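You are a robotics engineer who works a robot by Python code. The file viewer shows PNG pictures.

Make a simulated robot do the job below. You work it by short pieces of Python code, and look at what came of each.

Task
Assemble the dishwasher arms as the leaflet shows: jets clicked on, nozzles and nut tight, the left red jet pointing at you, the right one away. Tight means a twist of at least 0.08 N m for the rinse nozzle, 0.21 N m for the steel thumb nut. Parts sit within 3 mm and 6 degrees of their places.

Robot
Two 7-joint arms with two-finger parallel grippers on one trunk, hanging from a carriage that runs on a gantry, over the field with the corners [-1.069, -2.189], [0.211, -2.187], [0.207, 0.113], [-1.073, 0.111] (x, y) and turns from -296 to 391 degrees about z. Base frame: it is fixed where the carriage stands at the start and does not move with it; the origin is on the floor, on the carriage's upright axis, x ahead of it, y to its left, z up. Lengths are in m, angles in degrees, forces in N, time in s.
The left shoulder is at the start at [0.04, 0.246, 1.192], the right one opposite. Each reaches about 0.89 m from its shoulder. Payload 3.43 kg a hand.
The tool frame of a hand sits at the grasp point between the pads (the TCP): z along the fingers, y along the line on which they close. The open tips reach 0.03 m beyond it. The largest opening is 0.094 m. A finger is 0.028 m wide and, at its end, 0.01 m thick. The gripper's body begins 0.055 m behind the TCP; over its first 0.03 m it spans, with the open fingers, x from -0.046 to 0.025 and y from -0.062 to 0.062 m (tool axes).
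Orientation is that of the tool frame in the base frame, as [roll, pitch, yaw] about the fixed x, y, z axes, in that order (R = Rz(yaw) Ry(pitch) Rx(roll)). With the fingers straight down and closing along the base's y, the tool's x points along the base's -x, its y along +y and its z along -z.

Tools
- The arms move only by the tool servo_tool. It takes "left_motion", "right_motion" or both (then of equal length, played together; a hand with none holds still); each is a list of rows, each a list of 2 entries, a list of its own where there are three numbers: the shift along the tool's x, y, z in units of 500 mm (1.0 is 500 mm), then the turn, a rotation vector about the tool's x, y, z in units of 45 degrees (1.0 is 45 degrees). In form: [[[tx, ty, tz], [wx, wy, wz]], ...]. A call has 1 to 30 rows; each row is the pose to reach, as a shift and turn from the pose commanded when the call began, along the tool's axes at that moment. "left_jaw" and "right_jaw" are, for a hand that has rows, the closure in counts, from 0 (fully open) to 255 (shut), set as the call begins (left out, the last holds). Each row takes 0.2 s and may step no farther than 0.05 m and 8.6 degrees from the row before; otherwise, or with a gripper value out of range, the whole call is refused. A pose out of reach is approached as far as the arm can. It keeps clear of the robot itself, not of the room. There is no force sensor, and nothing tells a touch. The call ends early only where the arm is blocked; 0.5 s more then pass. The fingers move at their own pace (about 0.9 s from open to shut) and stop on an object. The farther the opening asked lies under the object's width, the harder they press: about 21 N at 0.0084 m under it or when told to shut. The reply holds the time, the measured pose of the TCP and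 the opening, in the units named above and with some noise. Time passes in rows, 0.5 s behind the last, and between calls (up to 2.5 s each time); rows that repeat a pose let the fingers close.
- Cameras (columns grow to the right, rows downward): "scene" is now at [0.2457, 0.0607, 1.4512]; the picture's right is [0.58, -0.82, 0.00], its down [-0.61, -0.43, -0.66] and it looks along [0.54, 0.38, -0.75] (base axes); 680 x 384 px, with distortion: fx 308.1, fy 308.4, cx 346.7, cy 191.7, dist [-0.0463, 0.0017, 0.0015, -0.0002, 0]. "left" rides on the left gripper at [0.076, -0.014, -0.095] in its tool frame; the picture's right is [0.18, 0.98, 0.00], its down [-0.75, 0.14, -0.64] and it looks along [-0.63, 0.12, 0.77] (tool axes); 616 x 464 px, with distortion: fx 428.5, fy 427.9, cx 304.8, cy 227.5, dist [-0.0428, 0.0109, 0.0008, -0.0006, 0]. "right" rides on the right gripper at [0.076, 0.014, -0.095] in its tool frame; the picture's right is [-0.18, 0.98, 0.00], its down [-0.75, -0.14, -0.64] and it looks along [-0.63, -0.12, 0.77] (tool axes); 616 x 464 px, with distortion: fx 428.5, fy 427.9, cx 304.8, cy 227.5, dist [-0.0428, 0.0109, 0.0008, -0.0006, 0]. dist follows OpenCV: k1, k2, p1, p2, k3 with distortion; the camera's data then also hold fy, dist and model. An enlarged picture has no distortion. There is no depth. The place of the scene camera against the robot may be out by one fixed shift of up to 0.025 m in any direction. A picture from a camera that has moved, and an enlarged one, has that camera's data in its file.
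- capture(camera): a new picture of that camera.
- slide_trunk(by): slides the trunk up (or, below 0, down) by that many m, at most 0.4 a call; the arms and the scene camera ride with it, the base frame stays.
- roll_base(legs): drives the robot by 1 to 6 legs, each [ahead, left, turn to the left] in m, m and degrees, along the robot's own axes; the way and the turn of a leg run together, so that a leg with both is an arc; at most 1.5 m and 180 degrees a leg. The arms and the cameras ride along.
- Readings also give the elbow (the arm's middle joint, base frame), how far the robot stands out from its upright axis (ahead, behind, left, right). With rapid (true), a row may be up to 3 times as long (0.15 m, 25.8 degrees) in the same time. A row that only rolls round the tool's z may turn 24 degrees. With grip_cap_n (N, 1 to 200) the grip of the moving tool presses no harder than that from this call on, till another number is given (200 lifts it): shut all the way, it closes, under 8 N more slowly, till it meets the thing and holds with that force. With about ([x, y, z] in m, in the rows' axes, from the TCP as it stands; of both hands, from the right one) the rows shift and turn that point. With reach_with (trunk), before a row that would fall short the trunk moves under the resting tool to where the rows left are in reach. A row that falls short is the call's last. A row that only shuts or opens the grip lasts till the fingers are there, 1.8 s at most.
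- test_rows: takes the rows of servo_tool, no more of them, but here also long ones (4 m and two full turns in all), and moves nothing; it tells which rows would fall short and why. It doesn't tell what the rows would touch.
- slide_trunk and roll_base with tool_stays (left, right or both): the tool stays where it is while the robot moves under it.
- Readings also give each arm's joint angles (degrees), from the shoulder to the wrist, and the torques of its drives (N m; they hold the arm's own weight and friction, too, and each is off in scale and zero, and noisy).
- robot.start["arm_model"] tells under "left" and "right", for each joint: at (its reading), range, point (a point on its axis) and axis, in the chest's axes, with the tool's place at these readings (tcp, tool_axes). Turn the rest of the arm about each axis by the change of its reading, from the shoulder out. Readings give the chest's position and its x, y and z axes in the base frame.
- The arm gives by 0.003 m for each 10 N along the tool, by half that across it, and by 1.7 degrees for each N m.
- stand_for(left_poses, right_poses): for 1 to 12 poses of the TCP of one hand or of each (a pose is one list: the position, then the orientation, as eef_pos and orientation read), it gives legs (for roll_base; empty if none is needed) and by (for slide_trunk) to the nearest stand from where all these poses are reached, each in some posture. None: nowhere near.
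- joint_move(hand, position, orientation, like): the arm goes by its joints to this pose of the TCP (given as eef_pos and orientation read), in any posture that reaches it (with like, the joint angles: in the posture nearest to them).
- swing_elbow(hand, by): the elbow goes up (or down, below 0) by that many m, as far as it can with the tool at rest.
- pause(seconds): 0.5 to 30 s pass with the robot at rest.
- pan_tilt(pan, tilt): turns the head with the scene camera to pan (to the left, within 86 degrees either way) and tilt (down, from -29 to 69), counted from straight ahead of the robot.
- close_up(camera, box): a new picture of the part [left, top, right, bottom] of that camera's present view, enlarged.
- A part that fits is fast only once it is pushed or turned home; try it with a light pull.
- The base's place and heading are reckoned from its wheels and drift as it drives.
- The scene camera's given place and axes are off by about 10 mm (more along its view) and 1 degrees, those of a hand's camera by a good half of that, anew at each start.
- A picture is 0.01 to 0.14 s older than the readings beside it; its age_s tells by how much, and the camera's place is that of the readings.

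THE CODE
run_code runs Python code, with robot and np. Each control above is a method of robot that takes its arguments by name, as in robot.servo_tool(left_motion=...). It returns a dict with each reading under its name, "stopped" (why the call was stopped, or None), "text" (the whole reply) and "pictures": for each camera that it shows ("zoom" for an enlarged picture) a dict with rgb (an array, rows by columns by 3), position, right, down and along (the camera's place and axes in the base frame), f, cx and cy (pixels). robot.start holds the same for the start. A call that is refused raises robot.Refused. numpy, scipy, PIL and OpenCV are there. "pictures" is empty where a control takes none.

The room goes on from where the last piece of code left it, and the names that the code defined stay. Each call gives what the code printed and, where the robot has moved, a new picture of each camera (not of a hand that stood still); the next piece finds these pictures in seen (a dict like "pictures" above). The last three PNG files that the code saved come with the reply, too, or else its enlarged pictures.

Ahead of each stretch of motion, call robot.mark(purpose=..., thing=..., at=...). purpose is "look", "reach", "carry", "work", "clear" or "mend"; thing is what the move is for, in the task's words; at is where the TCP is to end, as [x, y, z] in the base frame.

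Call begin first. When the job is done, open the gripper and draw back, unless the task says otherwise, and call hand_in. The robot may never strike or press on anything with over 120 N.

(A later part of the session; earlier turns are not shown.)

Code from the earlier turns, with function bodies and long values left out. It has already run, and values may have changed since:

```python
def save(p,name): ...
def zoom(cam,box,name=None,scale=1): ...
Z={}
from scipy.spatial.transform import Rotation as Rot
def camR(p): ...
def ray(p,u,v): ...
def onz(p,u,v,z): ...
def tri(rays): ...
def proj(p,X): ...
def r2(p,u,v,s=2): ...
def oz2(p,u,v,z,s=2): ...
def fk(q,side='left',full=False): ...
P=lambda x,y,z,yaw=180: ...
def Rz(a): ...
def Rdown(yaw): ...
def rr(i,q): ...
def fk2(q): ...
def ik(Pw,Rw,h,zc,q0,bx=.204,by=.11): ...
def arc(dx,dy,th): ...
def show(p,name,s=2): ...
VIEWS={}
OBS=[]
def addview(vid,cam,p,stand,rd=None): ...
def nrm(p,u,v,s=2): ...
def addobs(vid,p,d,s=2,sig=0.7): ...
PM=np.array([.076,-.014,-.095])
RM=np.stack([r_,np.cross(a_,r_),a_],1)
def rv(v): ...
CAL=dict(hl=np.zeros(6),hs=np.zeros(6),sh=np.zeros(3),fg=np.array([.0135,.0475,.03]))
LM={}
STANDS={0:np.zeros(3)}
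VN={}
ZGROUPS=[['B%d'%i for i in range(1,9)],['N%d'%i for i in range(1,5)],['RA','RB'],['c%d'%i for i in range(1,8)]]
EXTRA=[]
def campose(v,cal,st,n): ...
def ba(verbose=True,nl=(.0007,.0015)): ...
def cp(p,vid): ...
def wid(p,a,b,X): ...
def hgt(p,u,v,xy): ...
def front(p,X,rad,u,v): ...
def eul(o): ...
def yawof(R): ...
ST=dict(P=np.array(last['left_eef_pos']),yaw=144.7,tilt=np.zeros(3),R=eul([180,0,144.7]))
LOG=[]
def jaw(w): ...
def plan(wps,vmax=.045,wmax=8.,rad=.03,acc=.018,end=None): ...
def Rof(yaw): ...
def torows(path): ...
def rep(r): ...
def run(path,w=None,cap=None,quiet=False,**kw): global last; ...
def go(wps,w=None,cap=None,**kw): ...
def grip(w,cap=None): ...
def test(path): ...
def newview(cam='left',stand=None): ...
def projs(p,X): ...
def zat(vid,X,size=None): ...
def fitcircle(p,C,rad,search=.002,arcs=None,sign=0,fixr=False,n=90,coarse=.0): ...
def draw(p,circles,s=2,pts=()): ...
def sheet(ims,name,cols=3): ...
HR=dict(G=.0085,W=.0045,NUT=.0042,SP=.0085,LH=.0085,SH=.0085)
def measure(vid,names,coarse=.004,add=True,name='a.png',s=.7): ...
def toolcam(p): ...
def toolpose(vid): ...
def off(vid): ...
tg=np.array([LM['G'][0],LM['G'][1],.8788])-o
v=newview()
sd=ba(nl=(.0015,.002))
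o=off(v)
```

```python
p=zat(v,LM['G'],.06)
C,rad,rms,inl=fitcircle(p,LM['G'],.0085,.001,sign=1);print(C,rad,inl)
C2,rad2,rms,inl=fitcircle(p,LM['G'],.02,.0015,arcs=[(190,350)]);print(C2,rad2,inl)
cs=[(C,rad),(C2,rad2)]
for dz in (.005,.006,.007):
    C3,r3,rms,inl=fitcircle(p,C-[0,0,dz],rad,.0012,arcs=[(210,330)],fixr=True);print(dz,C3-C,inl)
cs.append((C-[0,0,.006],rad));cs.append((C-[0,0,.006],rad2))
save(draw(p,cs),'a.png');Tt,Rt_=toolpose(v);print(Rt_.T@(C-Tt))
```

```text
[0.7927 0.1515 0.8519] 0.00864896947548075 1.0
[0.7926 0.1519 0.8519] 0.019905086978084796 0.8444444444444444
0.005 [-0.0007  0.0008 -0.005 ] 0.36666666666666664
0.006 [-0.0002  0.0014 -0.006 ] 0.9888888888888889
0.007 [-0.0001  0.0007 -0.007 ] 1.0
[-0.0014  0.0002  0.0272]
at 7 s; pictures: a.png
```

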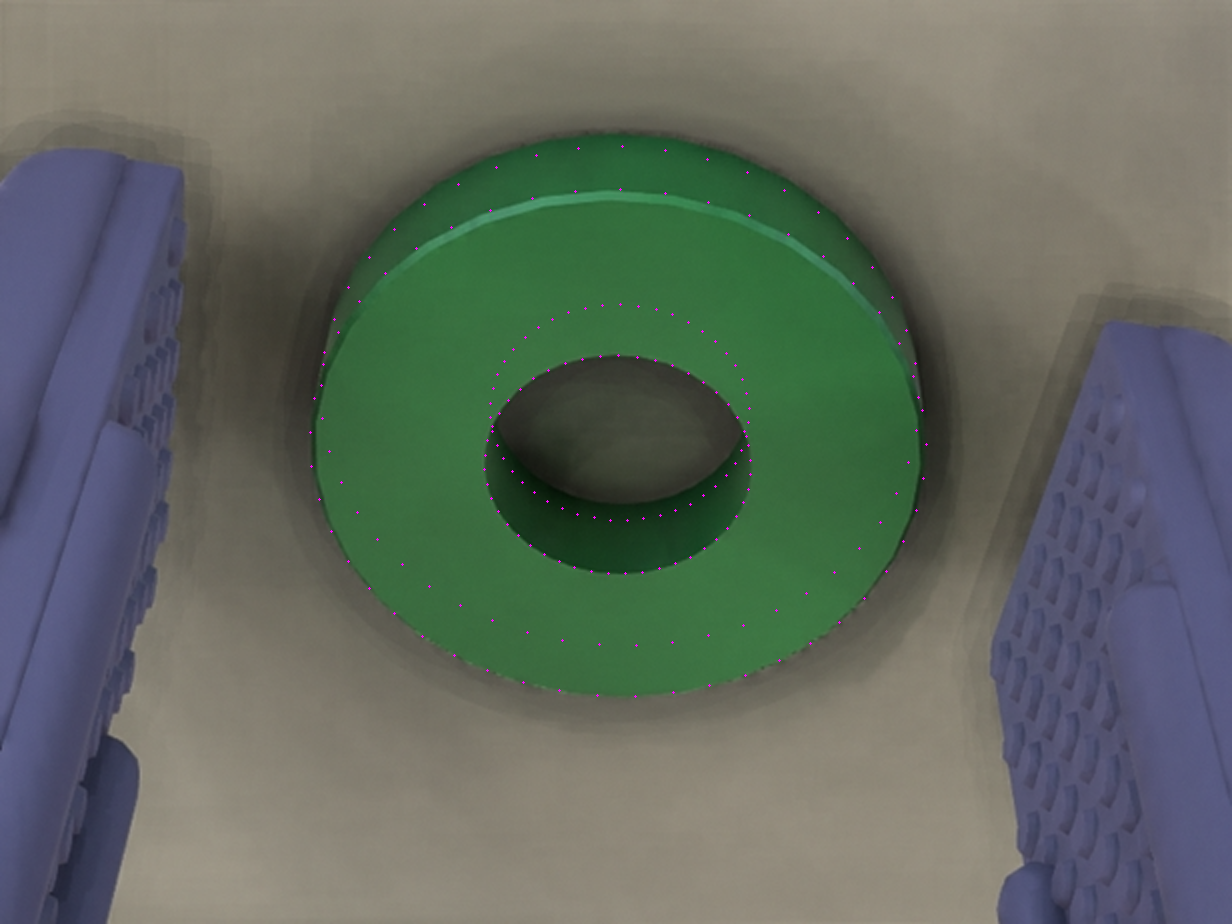

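```python
tg=ST['P']+[0,-.0012,-.002]
r=run([(tg,90)]*4,w=.028)
def held(C0,rad,sign=1,arcs=None,search=.001,coarse=.002,size=.03,fixr=False):
    """circle on the held part, in the tool frame; C0 tool coords"""
    pf=toolcam(robot.capture(camera='left')['pictures']['left']);u=proj(pf,C0);w=max(103,size*pf['f']/np.linalg.norm(C0-pf['position'])*4/3);h=w*.753
    p=toolcam(zoom('left',[int(u[0]-w/2),int(u[1]-h/2),int(u[0]+w/2),int(u[1]+h/2)]))
    C,r_,rms,inl=fitcircle(p,C0,rad,search,sign=sign,arcs=arcs,coarse=coarse,fixr=fixr); print('held',C*1000,'r',round(r_*1000,3),'inl',inl); return C,r_,p
C,r_,p=held(np.array([0,0,.0252]),.0086,size=.055);save(draw(p,[(C,r_)]),'a.png')
```

```text
t 7.9 cmd [0.7935 0.1507 0.8766] 90.0 err mm [-0.2  1.   0.6] deg [-0.   0.2  0.1] gap 0.0389 q [-51.5, 136.1, 21.5, 106.8, -45.5, 15.6, 88.0] tq [17.36, 5.53, 6.12, -2.54, -0.07, 0.09, -0.09] zc 1.1919 
held [ 0.482  -0.2017 25.2   ] r 8.619 inl 0.9777777777777777
at 8 s; pictures: scene, left, a.png
```

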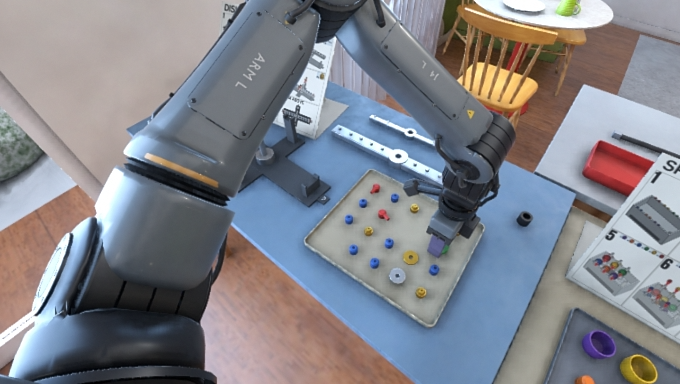

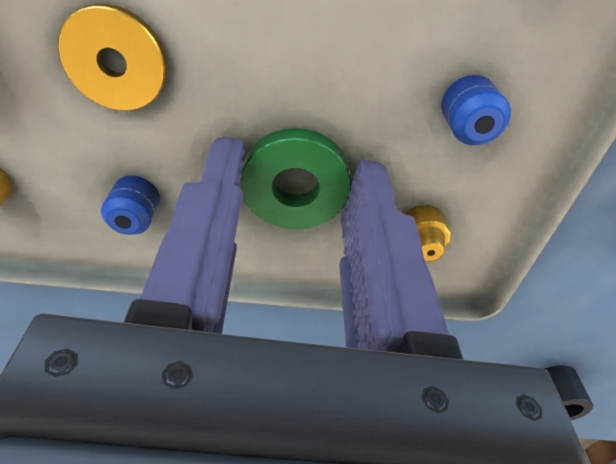

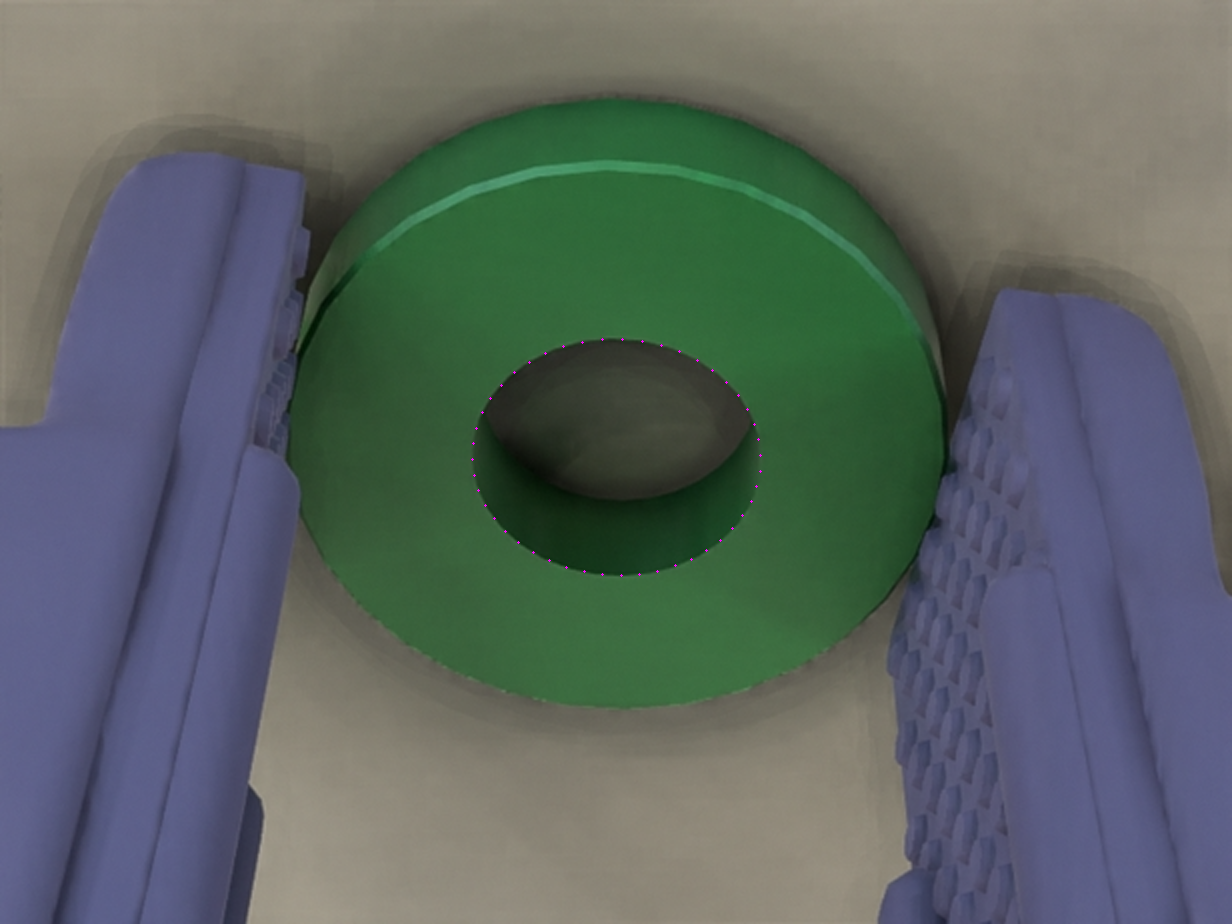

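```python
robot.mark(purpose='carry',thing='green ring onto the spindle',at=[.729,.640,.908])
r=go([((ST['P'][0],ST['P'][1],.95),90),((.735,.53,1.035),90),((.729,.628,1.035),90)],rad=.06)
v=newview(); p=zat(v,LM['ST']-[0,0,.04],.12); save(draw(p,[(LM['ST'],.004),(LM['SB'],.024)]),'a.png')
```

```text
t 11.4 cmd [0.729 0.628 1.035] 90.0 err mm [0.2 0.2 0.5] deg [ 0.1 -0.2  0.1] gap 0.0389 q [27.1, 135.6, -64.2, 97.7, -56.8, 35.5, 18.8] tq [0.23, 16.79, 6.05, -5.24, -0.01, -0.01, -0.02] zc 1.1922
at 11 s; pictures: scene, left, a.png
```

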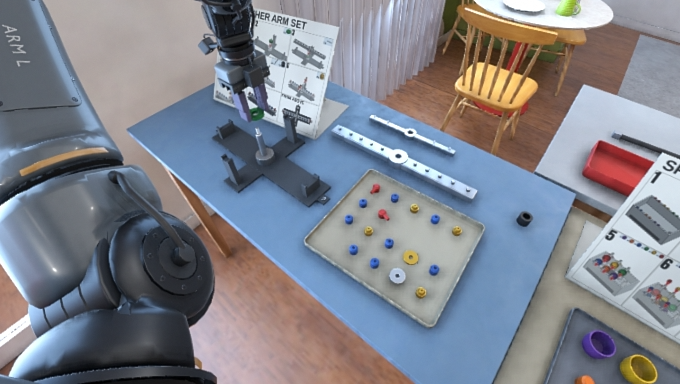

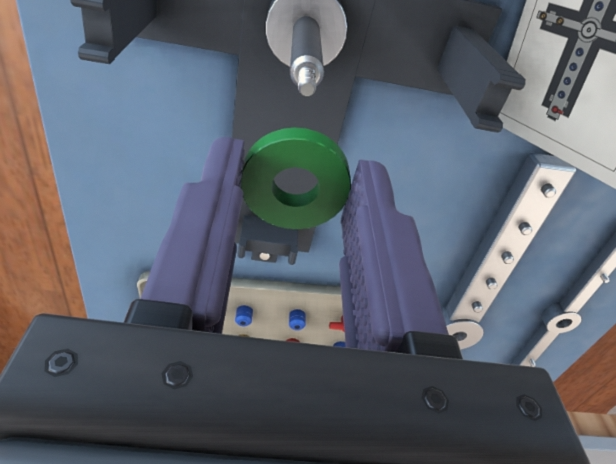

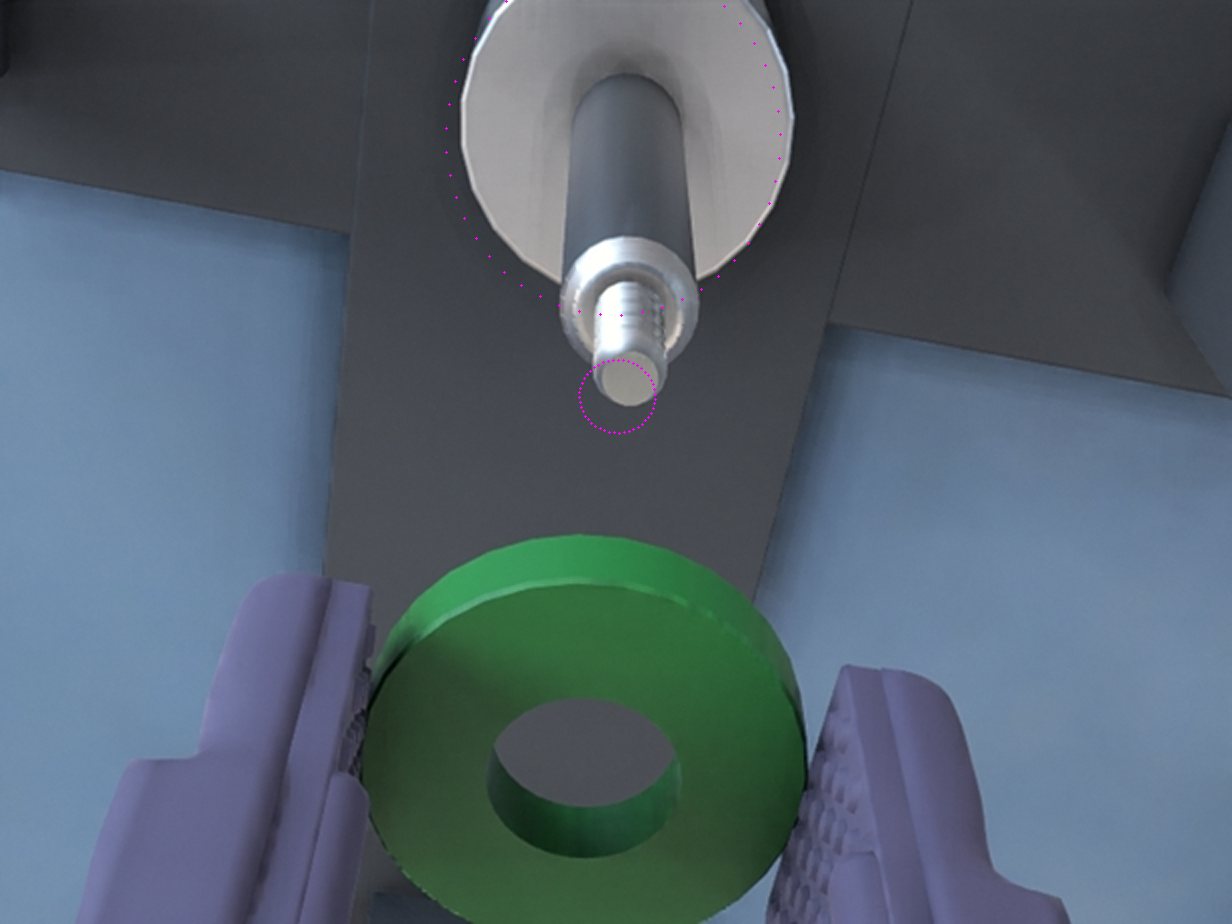

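```python
addobs(v,p,dict(ST=(629,379),c3=(349,235)),sig=.7)
def addpt(vid,p,k,C,sig=.0004):
    u=projs(p,C)[0];OBS.append((vid,k,np.array([(u[0]-p['cx'])/p['f'],(u[1]-p['cy'])/p['f']]),sig))
C,rad,rms,inl=fitcircle(p,LM['SB']+[.002,.003,0],.0237,.002,sign=-1,arcs=[(140,245),(295,400)]);print(C,rad,inl); addpt(v,p,'SB',C,.0007)
measure(v,['B2','B3','SH'],name=None)
EXTRA.append(lambda L:(L['ST']-L['SB'])[:2]/.0001)
Z['k1']=cp(zoom('left',[220,205,330,288],'a.png',2),v)
Z['k2']=cp(zoom('left',[440,140,616,360],'b.png',2),v)
Z['k3']=cp(zoom('left',[410,0,600,143],'c.png',2),v)
```

```text
[0.7302 0.6435 0.8721] 0.02373001433874978 0.9111111111111111
B2 d mm [ 0.13 -0.97  0.  ] r 3.07 inl 0.97 
B3 d mm [ 0.14 -1.08  0.  ] r 3.07 inl 1.0 
SH d mm [-0.6   1.96  0.  ] r 8.56 inl 0.94
at 11 s; pictures: a.png, b.png, c.png
```

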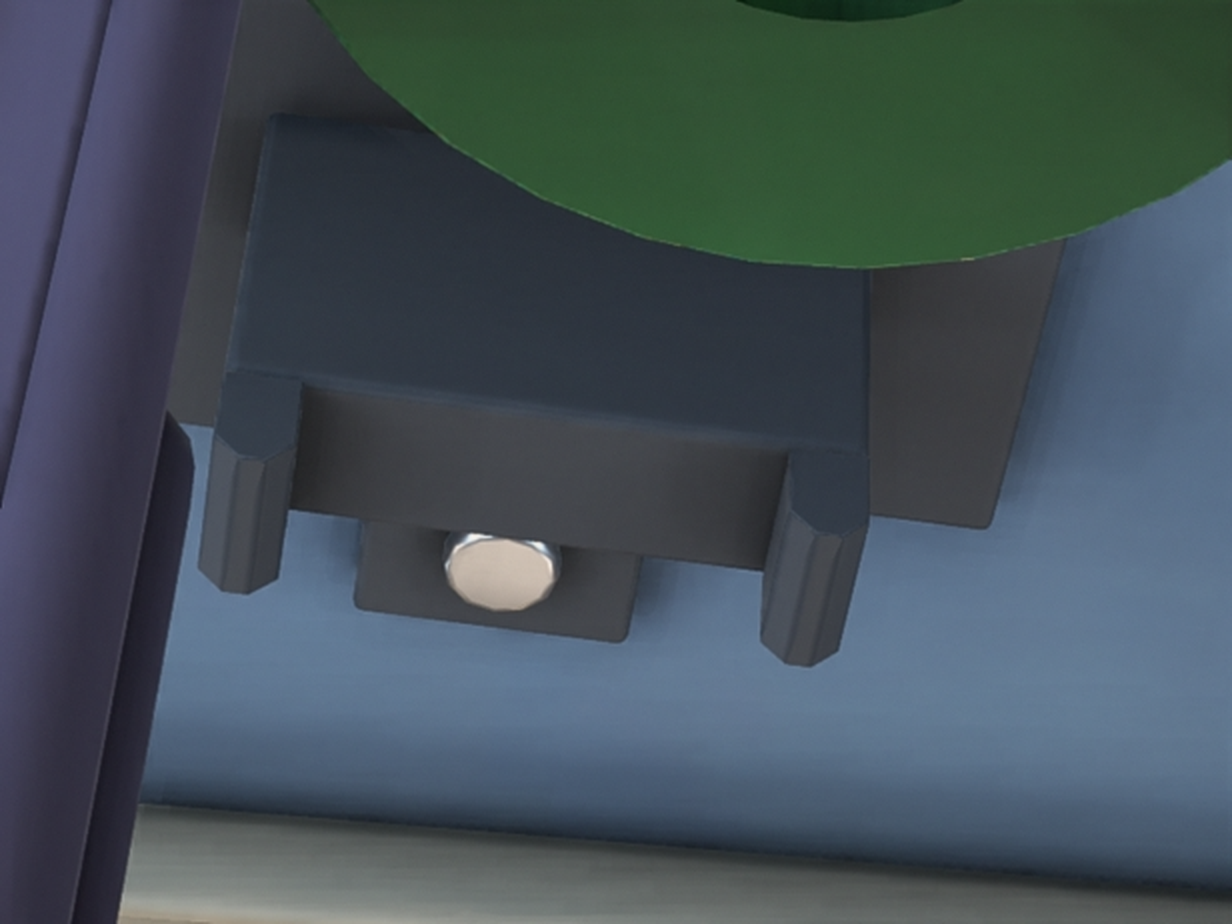

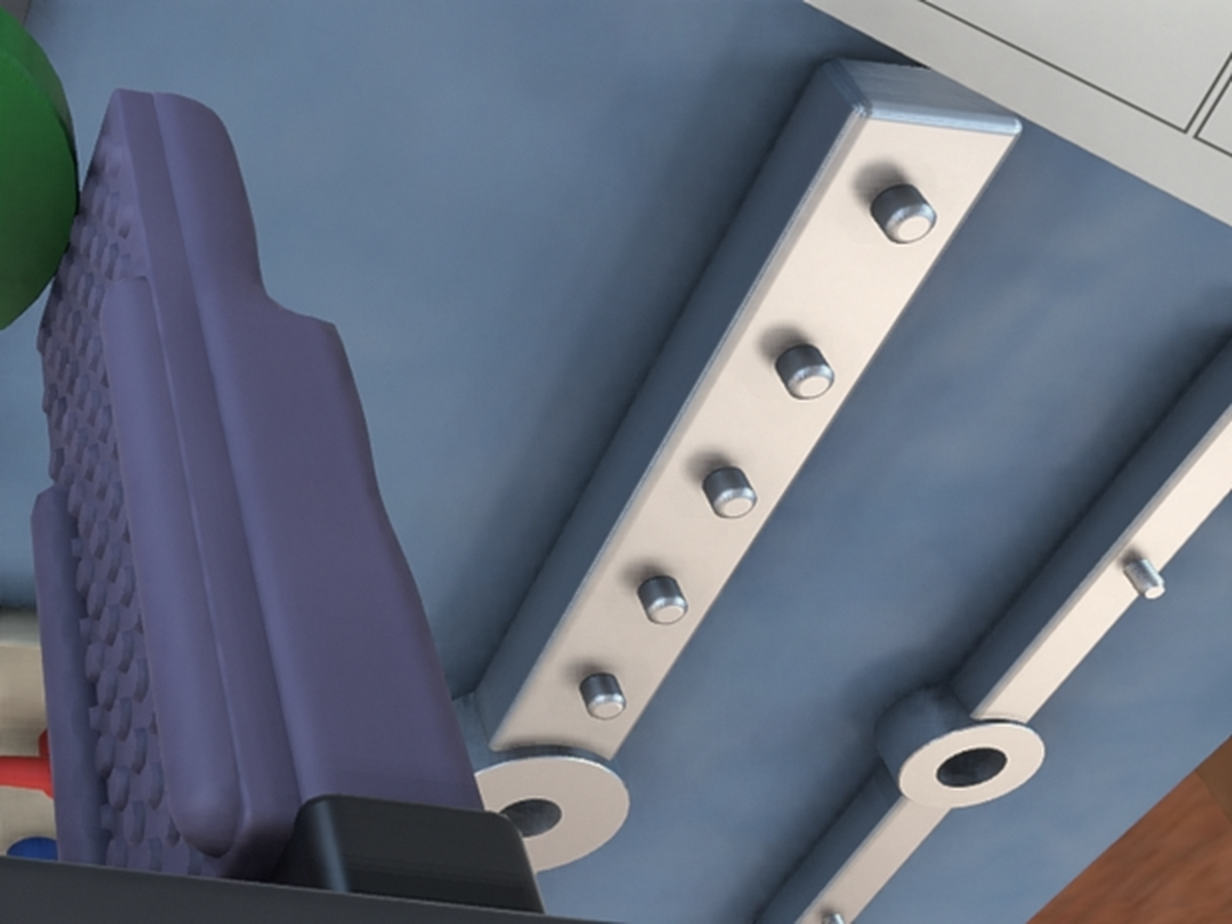

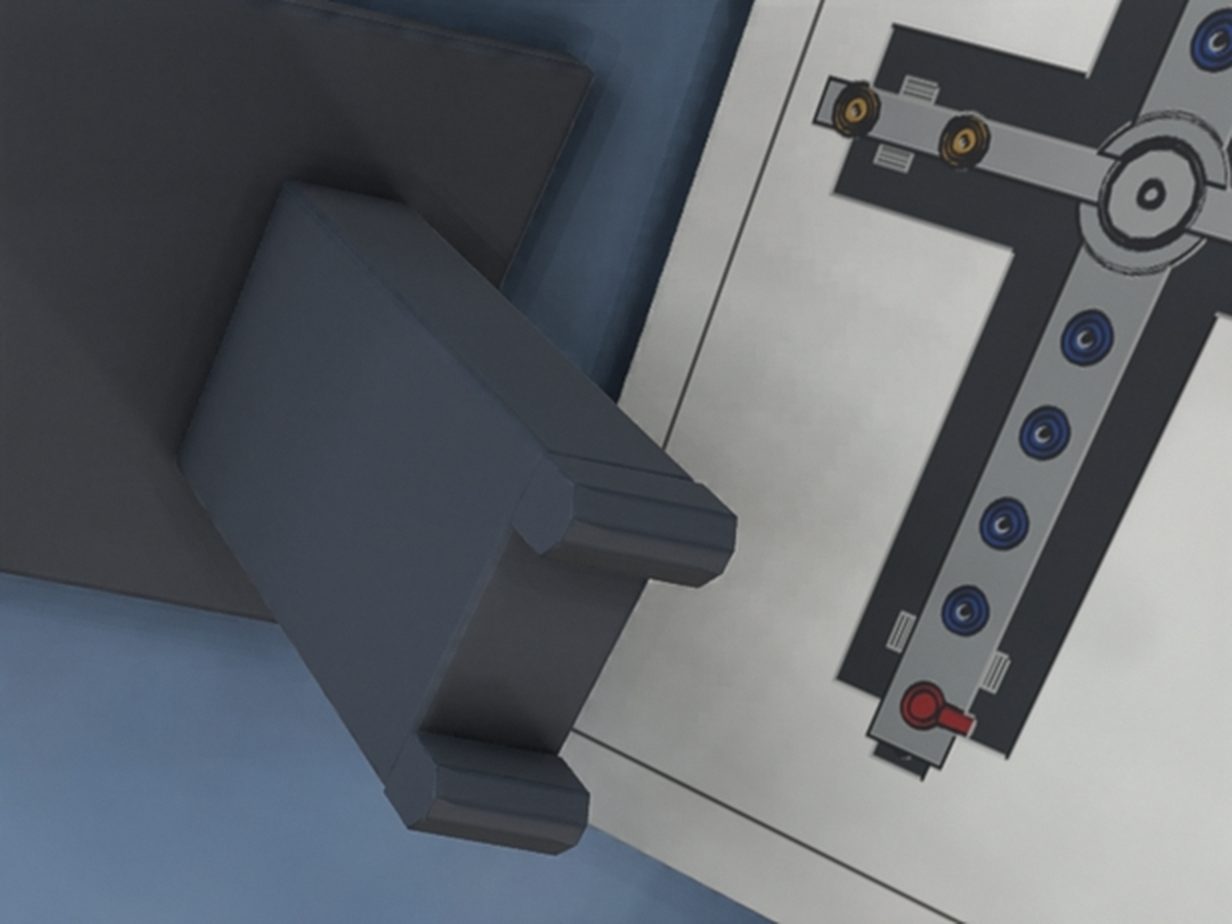

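```python
addobs(v,Z['k1'],dict(SC=(501,574),c2=(991,529)),sig=1.2)
addobs(v,Z['k2'],dict(P5=(913,227),P4=(814,383),P3=(737,504),P2=(670,611),P1=(609,707)))
addobs('l1',Z['l5'],dict(P1=(801,313),P2=(1014,232)))
addobs('l1',Z['l6'],dict(Q5=(757,466),Q4=(932,398),Q3=(1093,338)))
addobs('s1',Z['f3'],dict(P4=(54,256),P3=(144,300),P2=(238,344),P1=(334,390),Q3=(969,688),Q4=(1110,753)),sig=1.2)
addobs('s1',Z['s2'],dict(P5=(1168,163)),sig=1.2);addobs('s1',Z['t3'],dict(Q5=(1050,79)),sig=1)
ZGROUPS.append(['P1','P2','P3','P4','P5','Q3','Q4','Q5'])
OBS[:]=[o for o in OBS if not(o[0]=='l1' and o[1]=='RB')]
NL=(.0011,.002)
sd=ba(nl=NL);sd=ba(nl=NL);o=off(v)
for k in ['ST','SB','SC','c1','c2','c3','LH','SH','P5','P4','P3','P2','P1','Q3','Q4','Q5','B2','G']: print(k,LM[k],sd[k])
print({k:VN[k] for k in VN if k[0]=='l'})
Cg,r_,p=held(np.array([0,0,.0252]),.0086,size=.055)
Tt,Rt_=toolpose(v);print('spindle top in tool',Rt_.T@(LM['ST']-Tt))
```

```text
rms 5.28978553025293 hl [ 0.0033 -0.0064 -0.0113 -0.013  -0.001  -0.0014] sd [0.0004 0.0004 0.0013 0.0019 0.0022 0.0018] 
hs [ 0.0016  0.0037  0.0062 -0.0093 -0.0098  0.0052] [ 0.0017 -0.0012 -0.0072] fg [0.0136 0.0477 0.0301] stands {0: array([-0.0034, -0.0013,  0.0001])} cam in tool [ 0.0886 -0.013  -0.0995]
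finger res [-0.1078 -0.0138 -0.141  -0.4628 -0.4612  0.2704 -0.6532  1.0765 -1.18    0.0029 -1.7818 -0.0539]
  outlier l1 Q3 [-1.502 24.805]
  outlier s1 Q3 [-37.7607 -27.0214]
  outlier s1 Q4 [-56.4082 -25.4975]
rms 5.32751562603507 hl [ 0.0033 -0.0059 -0.0124 -0.0114 -0.0011  0.0001] sd [0.0004 0.0004 0.0012 0.0018 0.002  0.0017] 
hs [ 0.0015  0.0045  0.0085 -0.0066 -0.013   0.0074] [ 0.0029 -0.0007 -0.0093] fg [0.0137 0.048  0.03  ] stands {0: array([-0.0002, -0.0002, -0.001 ])} cam in tool [ 0.0889 -0.0131 -0.1007]
finger res [ 0.0676  0.2023  0.0891 -0.4464 -0.1892 -0.0625 -0.138   0.6604 -0.5321  0.173  -0.4888 -0.0999]
  outlier s1 Q3 [-47.8011 -21.903 ]
  outlier s1 Q4 [-57.5131 -25.4168]
tip off mm [ 0.04 -0.51  0.68] deg [ 0.04 -0.07  0.05]
ST [0.7303 0.643  0.9574] [0.0009 0.0012 0.0013]
SB [0.7303 0.643  0.8693] [0.0009 0.0012 0.0014]
SC [0.7305 0.4308 0.8477] [0.0007 0.0009 0.0013]
c1 [0.6917 0.4436 0.8472] [0.0009 0.0009 0.0013]
c2 [0.7705 0.4432 0.8472] [0.0008 0.0009 0.0013]
c3 [0.6902 0.613  0.8472] [0.0009 0.0011 0.0013]
LH [0.9476 0.3641 0.8679] [0.002  0.0011 0.0025]
SH [1.0627 0.397  0.8559] [0.0012 0.0011 0.0015]
P5 [0.9415 0.5597 0.8671] [0.0011 0.0011 0.0013]
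P4 [0.9436 0.5202 0.8671] [0.001  0.0011 0.0013]
P3 [0.9452 0.4852 0.8671] [0.001  0.0011 0.0013]
P2 [0.9474 0.4503 0.8671] [0.001  0.001  0.0013]
P1 [0.9491 0.4153 0.8671] [0.001  0.001  0.0013]
Q3 [0.9577 0.2451 0.8671] [0.001  0.001  0.0013]
Q4 [0.9591 0.2101 0.8671] [0.0011 0.001  0.0013]
Q5 [0.9615 0.1706 0.8671] [0.0011 0.001  0.0013]
B2 [0.7197 0.3427 0.8614] [0.0007 0.0008 0.0012]
G [0.7925 0.1514 0.8523] [0.0007 0.0009 0.0013]
{'l0': array([-0.0001, -0.    , -0.0002,  0.0006,  0.0002, -0.0005]), 'l1': array([ 0.0004, -0.0001, -0.0009, -0.001 ,  0.0008, -0.0001]), 'l2': array([ 0.0003,  0.0002, -0.0004, -0.    , -0.0004,  0.0013]), 'l3': array([-0.0006, -0.0005,  0.0019, -0.0008,  0.0002, -0.0003]), 'l4': array([ 0.    ,  0.0005,  0.    , -0.    ,  0.    , -0.0005])}
held [ 0.23   -0.2405 25.2   ] r 8.292 inl 0.7777777777777778
spindle top in tool [0.0155 0.0012 0.0783]
at 11 s; pictures: 097_zoom.png
```

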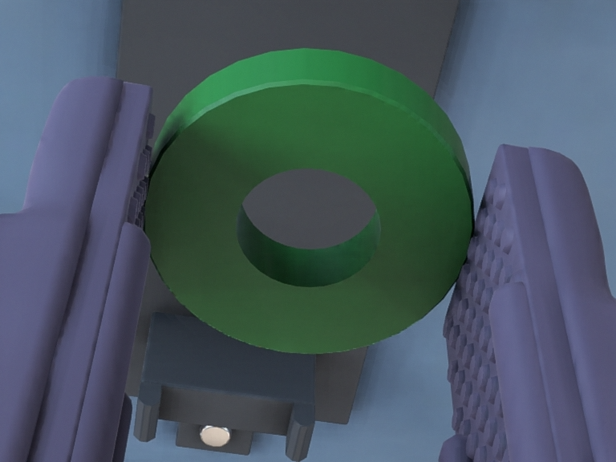

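```python
OBS[:]=[o for o in OBS if not(o[0]=='s1' and o[1] in('Q3','Q4'))]
sd=ba(nl=NL,verbose=False);Tt,Rt_=toolpose(v)
hole=np.array([.0004,-.0002,.0252])
d=LM['ST']-(Tt+Rt_@hole);print(d)
tg=ST['P']+d
r=go([(tg+[0,0,.022],90),(tg,90)],rad=.012)
Cg,r_,p=held(np.array([0,0,.0252]),.0086,size=.03,sign=0)
Cs,rs_,rms,inl=fitcircle(p,np.array([0,0,.0252]),.0029,.0006,coarse=.002);print(Cs,rs_,inl)
save(draw(p,[(Cg,r_),(Cs,rs_)]),'a.png')
```

```text
[ 0.0015  0.0153 -0.0528]
t 12.7 cmd [0.7305 0.6433 0.9822] 90.0 err mm [-0.6 -1.3  2.5] deg [ 0.  -0.2  0.1] gap 0.0389 q [28.9, 130.5, -70.1, 95.7, -52.7, 31.2, 18.6] tq [-0.7, 17.72, 6.38, -4.91, -0.19, 0.13, 0.01] zc 1.1922 
held [ 0.5998 -0.1869 25.2   ] r 8.622 inl 0.9666666666666667
[0.0019 0.0001 0.0252] 0.0029650881852000344 1.0
at 13 s; pictures: scene, left, a.png
```

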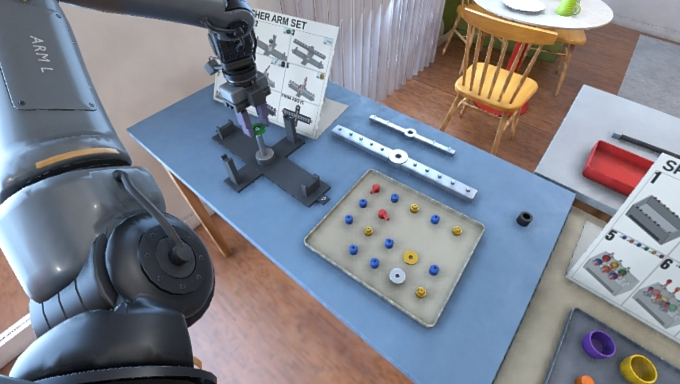

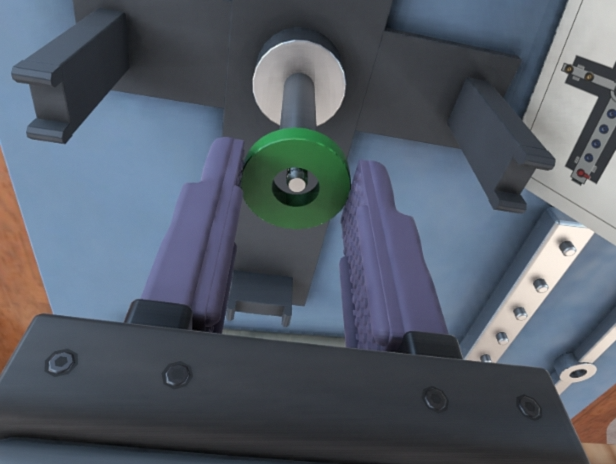

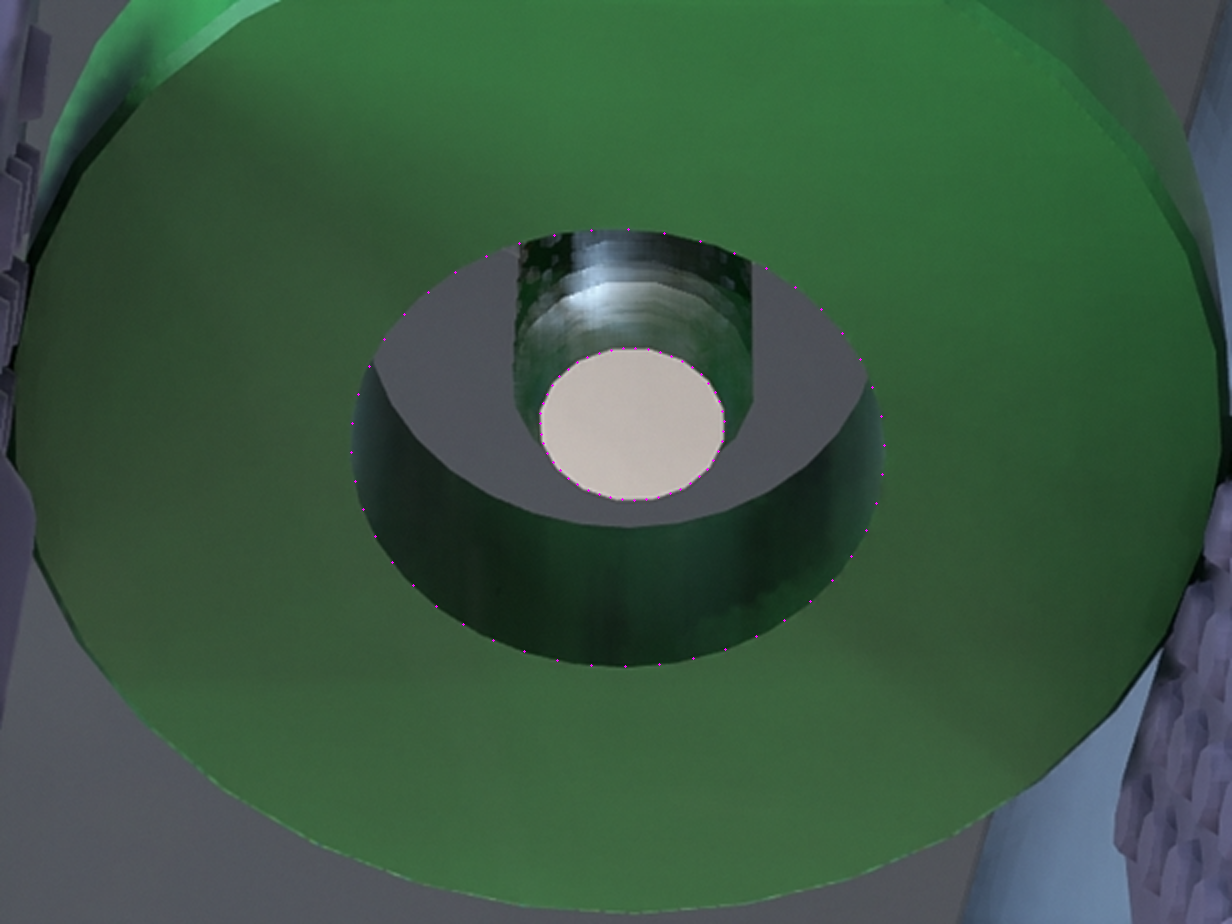

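```python
v=newview()
def addtool(vid,k,Ct,sig=.0004):
    Rc=RM@rv(CAL['hl'][3:]);c=Rc.T@(np.array(Ct)-(PM+RM@CAL['hl'][:3]));OBS.append((vid,k,c[:2]/c[2],sig))
addtool(v,'ST',Cs,.0003)
p=zat(v,LM['SB'],.075);C,rad,rms,inl=fitcircle(p,LM['SB'],.0237,.0015,sign=-1,arcs=[(140,235),(305,400)],coarse=.003);print(C-LM['SB'],rad,inl); addpt(v,p,'SB',C,.0005)
HR.update({k:.0024 for k in ['P%d'%i for i in range(1,6)]+['Q%d'%i for i in range(1,6)]})
ims=[draw(p,[(C,rad)],1)]
for k in ['P5','P4','P3']:
    p=zat(v,LM[k]);C,rad,rms,inl=fitcircle(p,LM[k],.0026,.0006,coarse=.003);print(k,C-LM[k],rad,inl);ims.append(draw(p,[(C,rad)],1))
sheet(ims,'a.png',2)
measure(v,['SH'],name=None)
Z['k4']=cp(zoom('left',[0,0,240,180],'b.png',2),v);Z['k5']=cp(zoom('left',[340,10,616,218],'c.png',2),v)
```

```text
[-0.0012  0.002   0.    ] 0.02379994824331783 0.9777777777777777
P5 [-0.0016  0.0022  0.    ] 0.0027524092108870894 1.0
P4 [-0.0016  0.0018  0.    ] 0.002826084639168578 1.0
P3 [-0.0015  0.002   0.    ] 0.0028771262349393586 0.9777777777777777
SH d mm [-2.52  3.37  0.  ] r 8.57 inl 0.96
at 13 s; pictures: a.png, b.png, c.png
```

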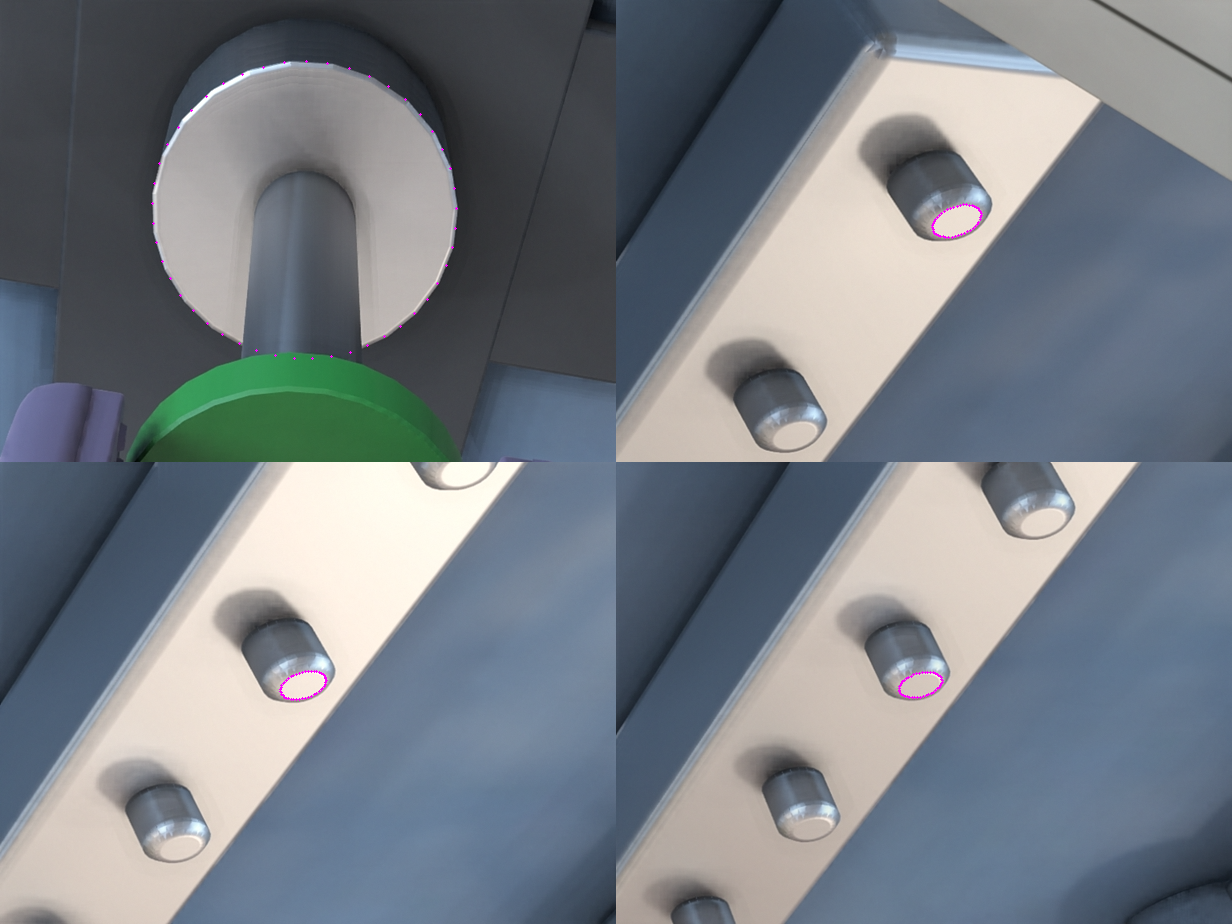

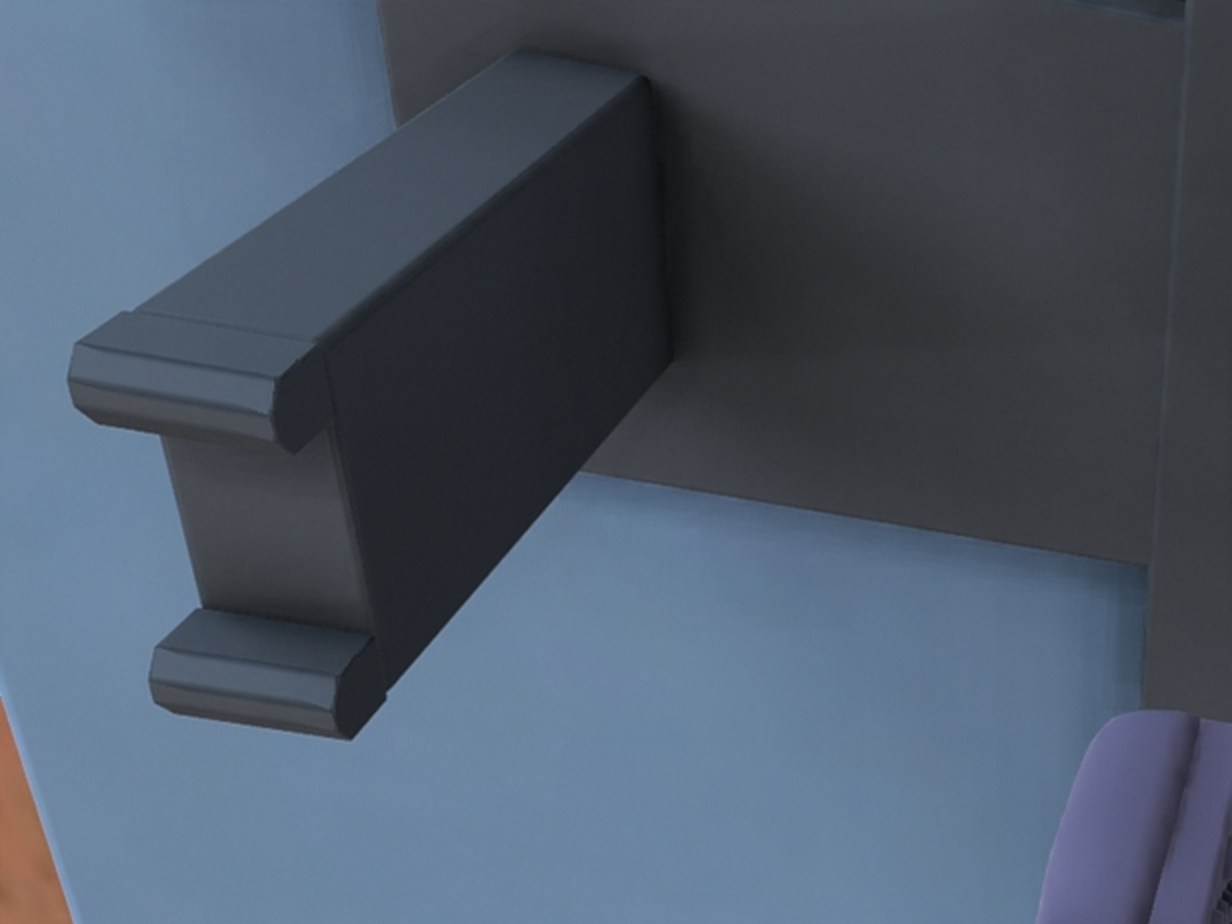

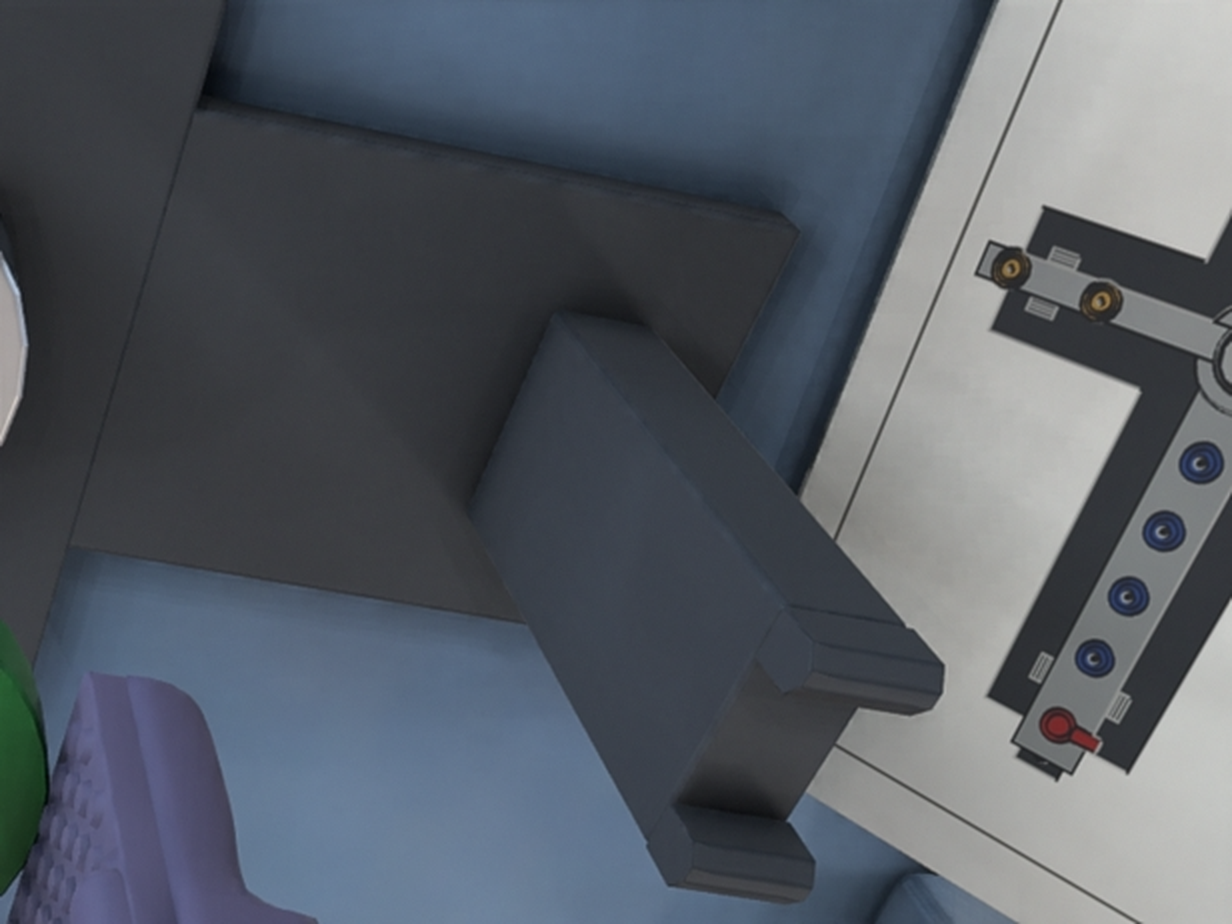

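```python
HR.update({k:.0028 for k in ['P%d'%i for i in range(1,6)]+['Q%d'%i for i in range(1,6)]});HR['ST']=.003
def measure(vid,names,coarse=.004,add=True,name='a.png',s=.7,verbose=True):
    ims=[];out={}
    for k in names:
        p=zat(vid,LM[k],HR[k]*2+.012)
        if p is None: print(k,'out of view');continue
        pin=k[0] in 'PQUT' or k=='ST'
        C,rad,rms,inl=fitcircle(p,LM[k],HR[k],search=.0005 if pin else min(.001,HR[k]*.5),sign=0 if pin else 1,coarse=coarse)
        ok=inl>.78 and abs(rad-HR[k])<max(.00025,HR[k]*.04)
        if verbose or not ok: print(k,'d mm',np.round((C-LM[k])*1000,2),'r',round(rad*1000,2),'inl',round(inl,2),'' if ok else 'BAD')
        ims.append(draw(p,[(C,rad)],s))
        if ok:
            out[k]=C
            if add: addpt(vid,p,k,C,.0004)
    if name and ims: sheet(ims,name)
    return out
measure(v,['P5','P4','P3'],name=None)
addobs(v,Z['k4'],dict(c3=(1148,566)))
sd=ba(nl=NL);o=off(v);Tt,Rt_=toolpose(v);print('spindle top in tool',Rt_.T@(LM['ST']-Tt),Rt_.T@(LM['SB']-Tt),LM['ST'],LM['SB'])
def report():
    for vid,V in VIEWS.items():
        if V['cam']=='left' and V['rd']:
            Tt,_=toolpose(vid);Rn=V['R']@RM.T
            cmd=[l for l in LOG if l[2]['time']==V['rd']['time']]
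            print(vid,Tt,'cam',np.round((V['pos']-Rn@PM-Tt)*1000,1),'eef',np.round((V['rd']['left_eef_pos']-Tt)*1000,1),'cmd',np.round((cmd[0][0]-Tt)*1000,1) if cmd else None)
report()
```

```text
P5 d mm [-1.61  2.16  0.  ] r 2.75 inl 1.0 
P4 d mm [-1.62  1.83  0.  ] r 2.83 inl 1.0 
P3 d mm [-1.51  2.02  0.  ] r 2.88 inl 0.97 
rms 0.38465654301851254 hl [ 0.0031 -0.0058 -0.0127 -0.0107 -0.0001 -0.0001] sd [0.0003 0.0004 0.0012 0.0018 0.0018 0.0015] 
hs [ 0.0014  0.0043  0.0081 -0.0068 -0.0134  0.0076] [ 0.0024 -0.0011 -0.0088] fg [0.0137 0.0481 0.03  ] stands {0: array([-0.0008, -0.0002, -0.0009])} cam in tool [ 0.089  -0.0133 -0.101 ]
finger res [ 0.1255  0.1243  0.0298 -0.4939 -0.2095  0.0224 -0.1934  0.7182 -0.4918  0.1807 -0.4862 -0.1186]
tip off mm [-0.71 -1.14  0.42] deg [ 0.07 -0.14  0.07]
spindle top in tool [0.0018 0.0001 0.0253] [ 0.0017 -0.0001  0.1133] [0.7299 0.6439 0.9573] [0.7299 0.6439 0.8693]
l2 [0.7907 0.1518 0.9392] cam [-0.5 -0.3  0.8] eef [0.  0.3 0.8] cmd [0.9 0.3 0.8]
l3 [0.7925 0.1529 0.8789] cam [ 0.6  0.4 -1.4] eef [1.1 1.7 0.4] cmd [ 1.1 -1.  -0.3]
l4 [0.7285 0.6282 1.0356] cam [ 0.5 -1.2  0.1] eef [ 0.7  0.  -0.1] cmd [ 0.5 -0.2 -0.6]
l5 [0.7297 0.6421 0.9826] cam [-0.8  1.  -0.4] eef [ 0.2 -0.1  2.1] cmd [ 0.8  1.2 -0.4]
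at 13 s; pictures: 110_zoom.png, 111_zoom.png, 112_zoom.png
```

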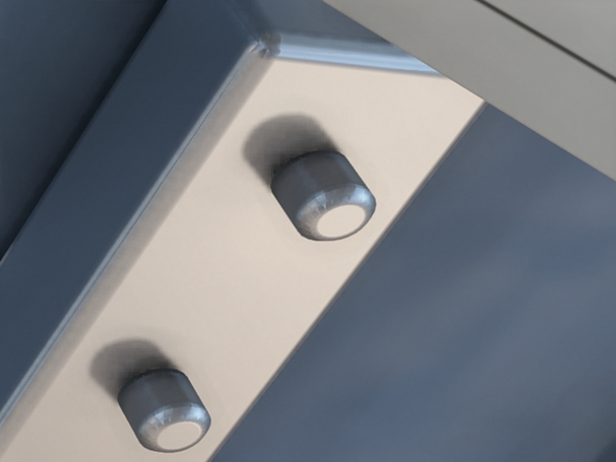

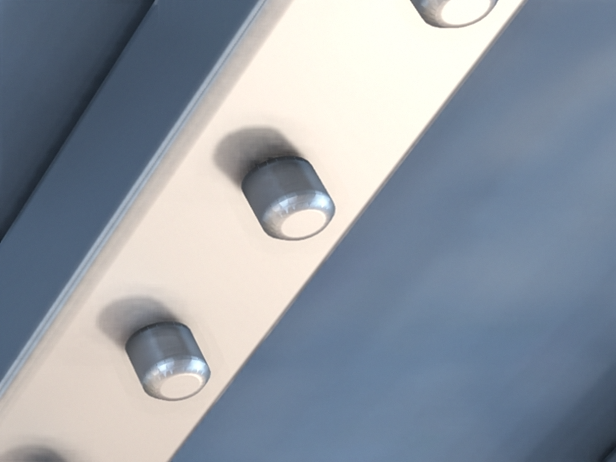

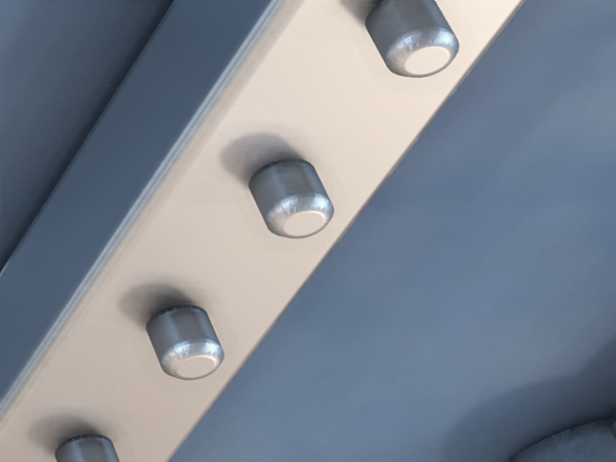

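```python
tg=ST['P']+[.0003,.0012,0]
r=go([(tg+[0,0,-.006],90),(tg+[0,0,-.077],90)],rad=.004,vmax=.018,acc=.006)
Cg,r_,p=held(np.array([0,0,.0252]),.0086,size=.06,sign=0,arcs=[(-100,100)],coarse=0);save(draw(p,[(Cg,r_)]),'a.png')
```

```text
t 14.5 cmd [0.7308 0.6445 0.9052] 90.0 err mm [1.4 0.8 1.7] deg [ 0.1 -0.2  0.1] gap 0.0389 q [31.2, 122.8, -77.8, 93.9, -46.4, 24.8, 20.2] tq [-0.11, 17.41, 5.78, -4.04, 0.01, -0.05, -0.07] zc 1.1922 
held [-0.1539 -0.0566 25.2   ] r 8.484 inl 0.6111111111111112
at 14 s; pictures: scene, left, a.png
```

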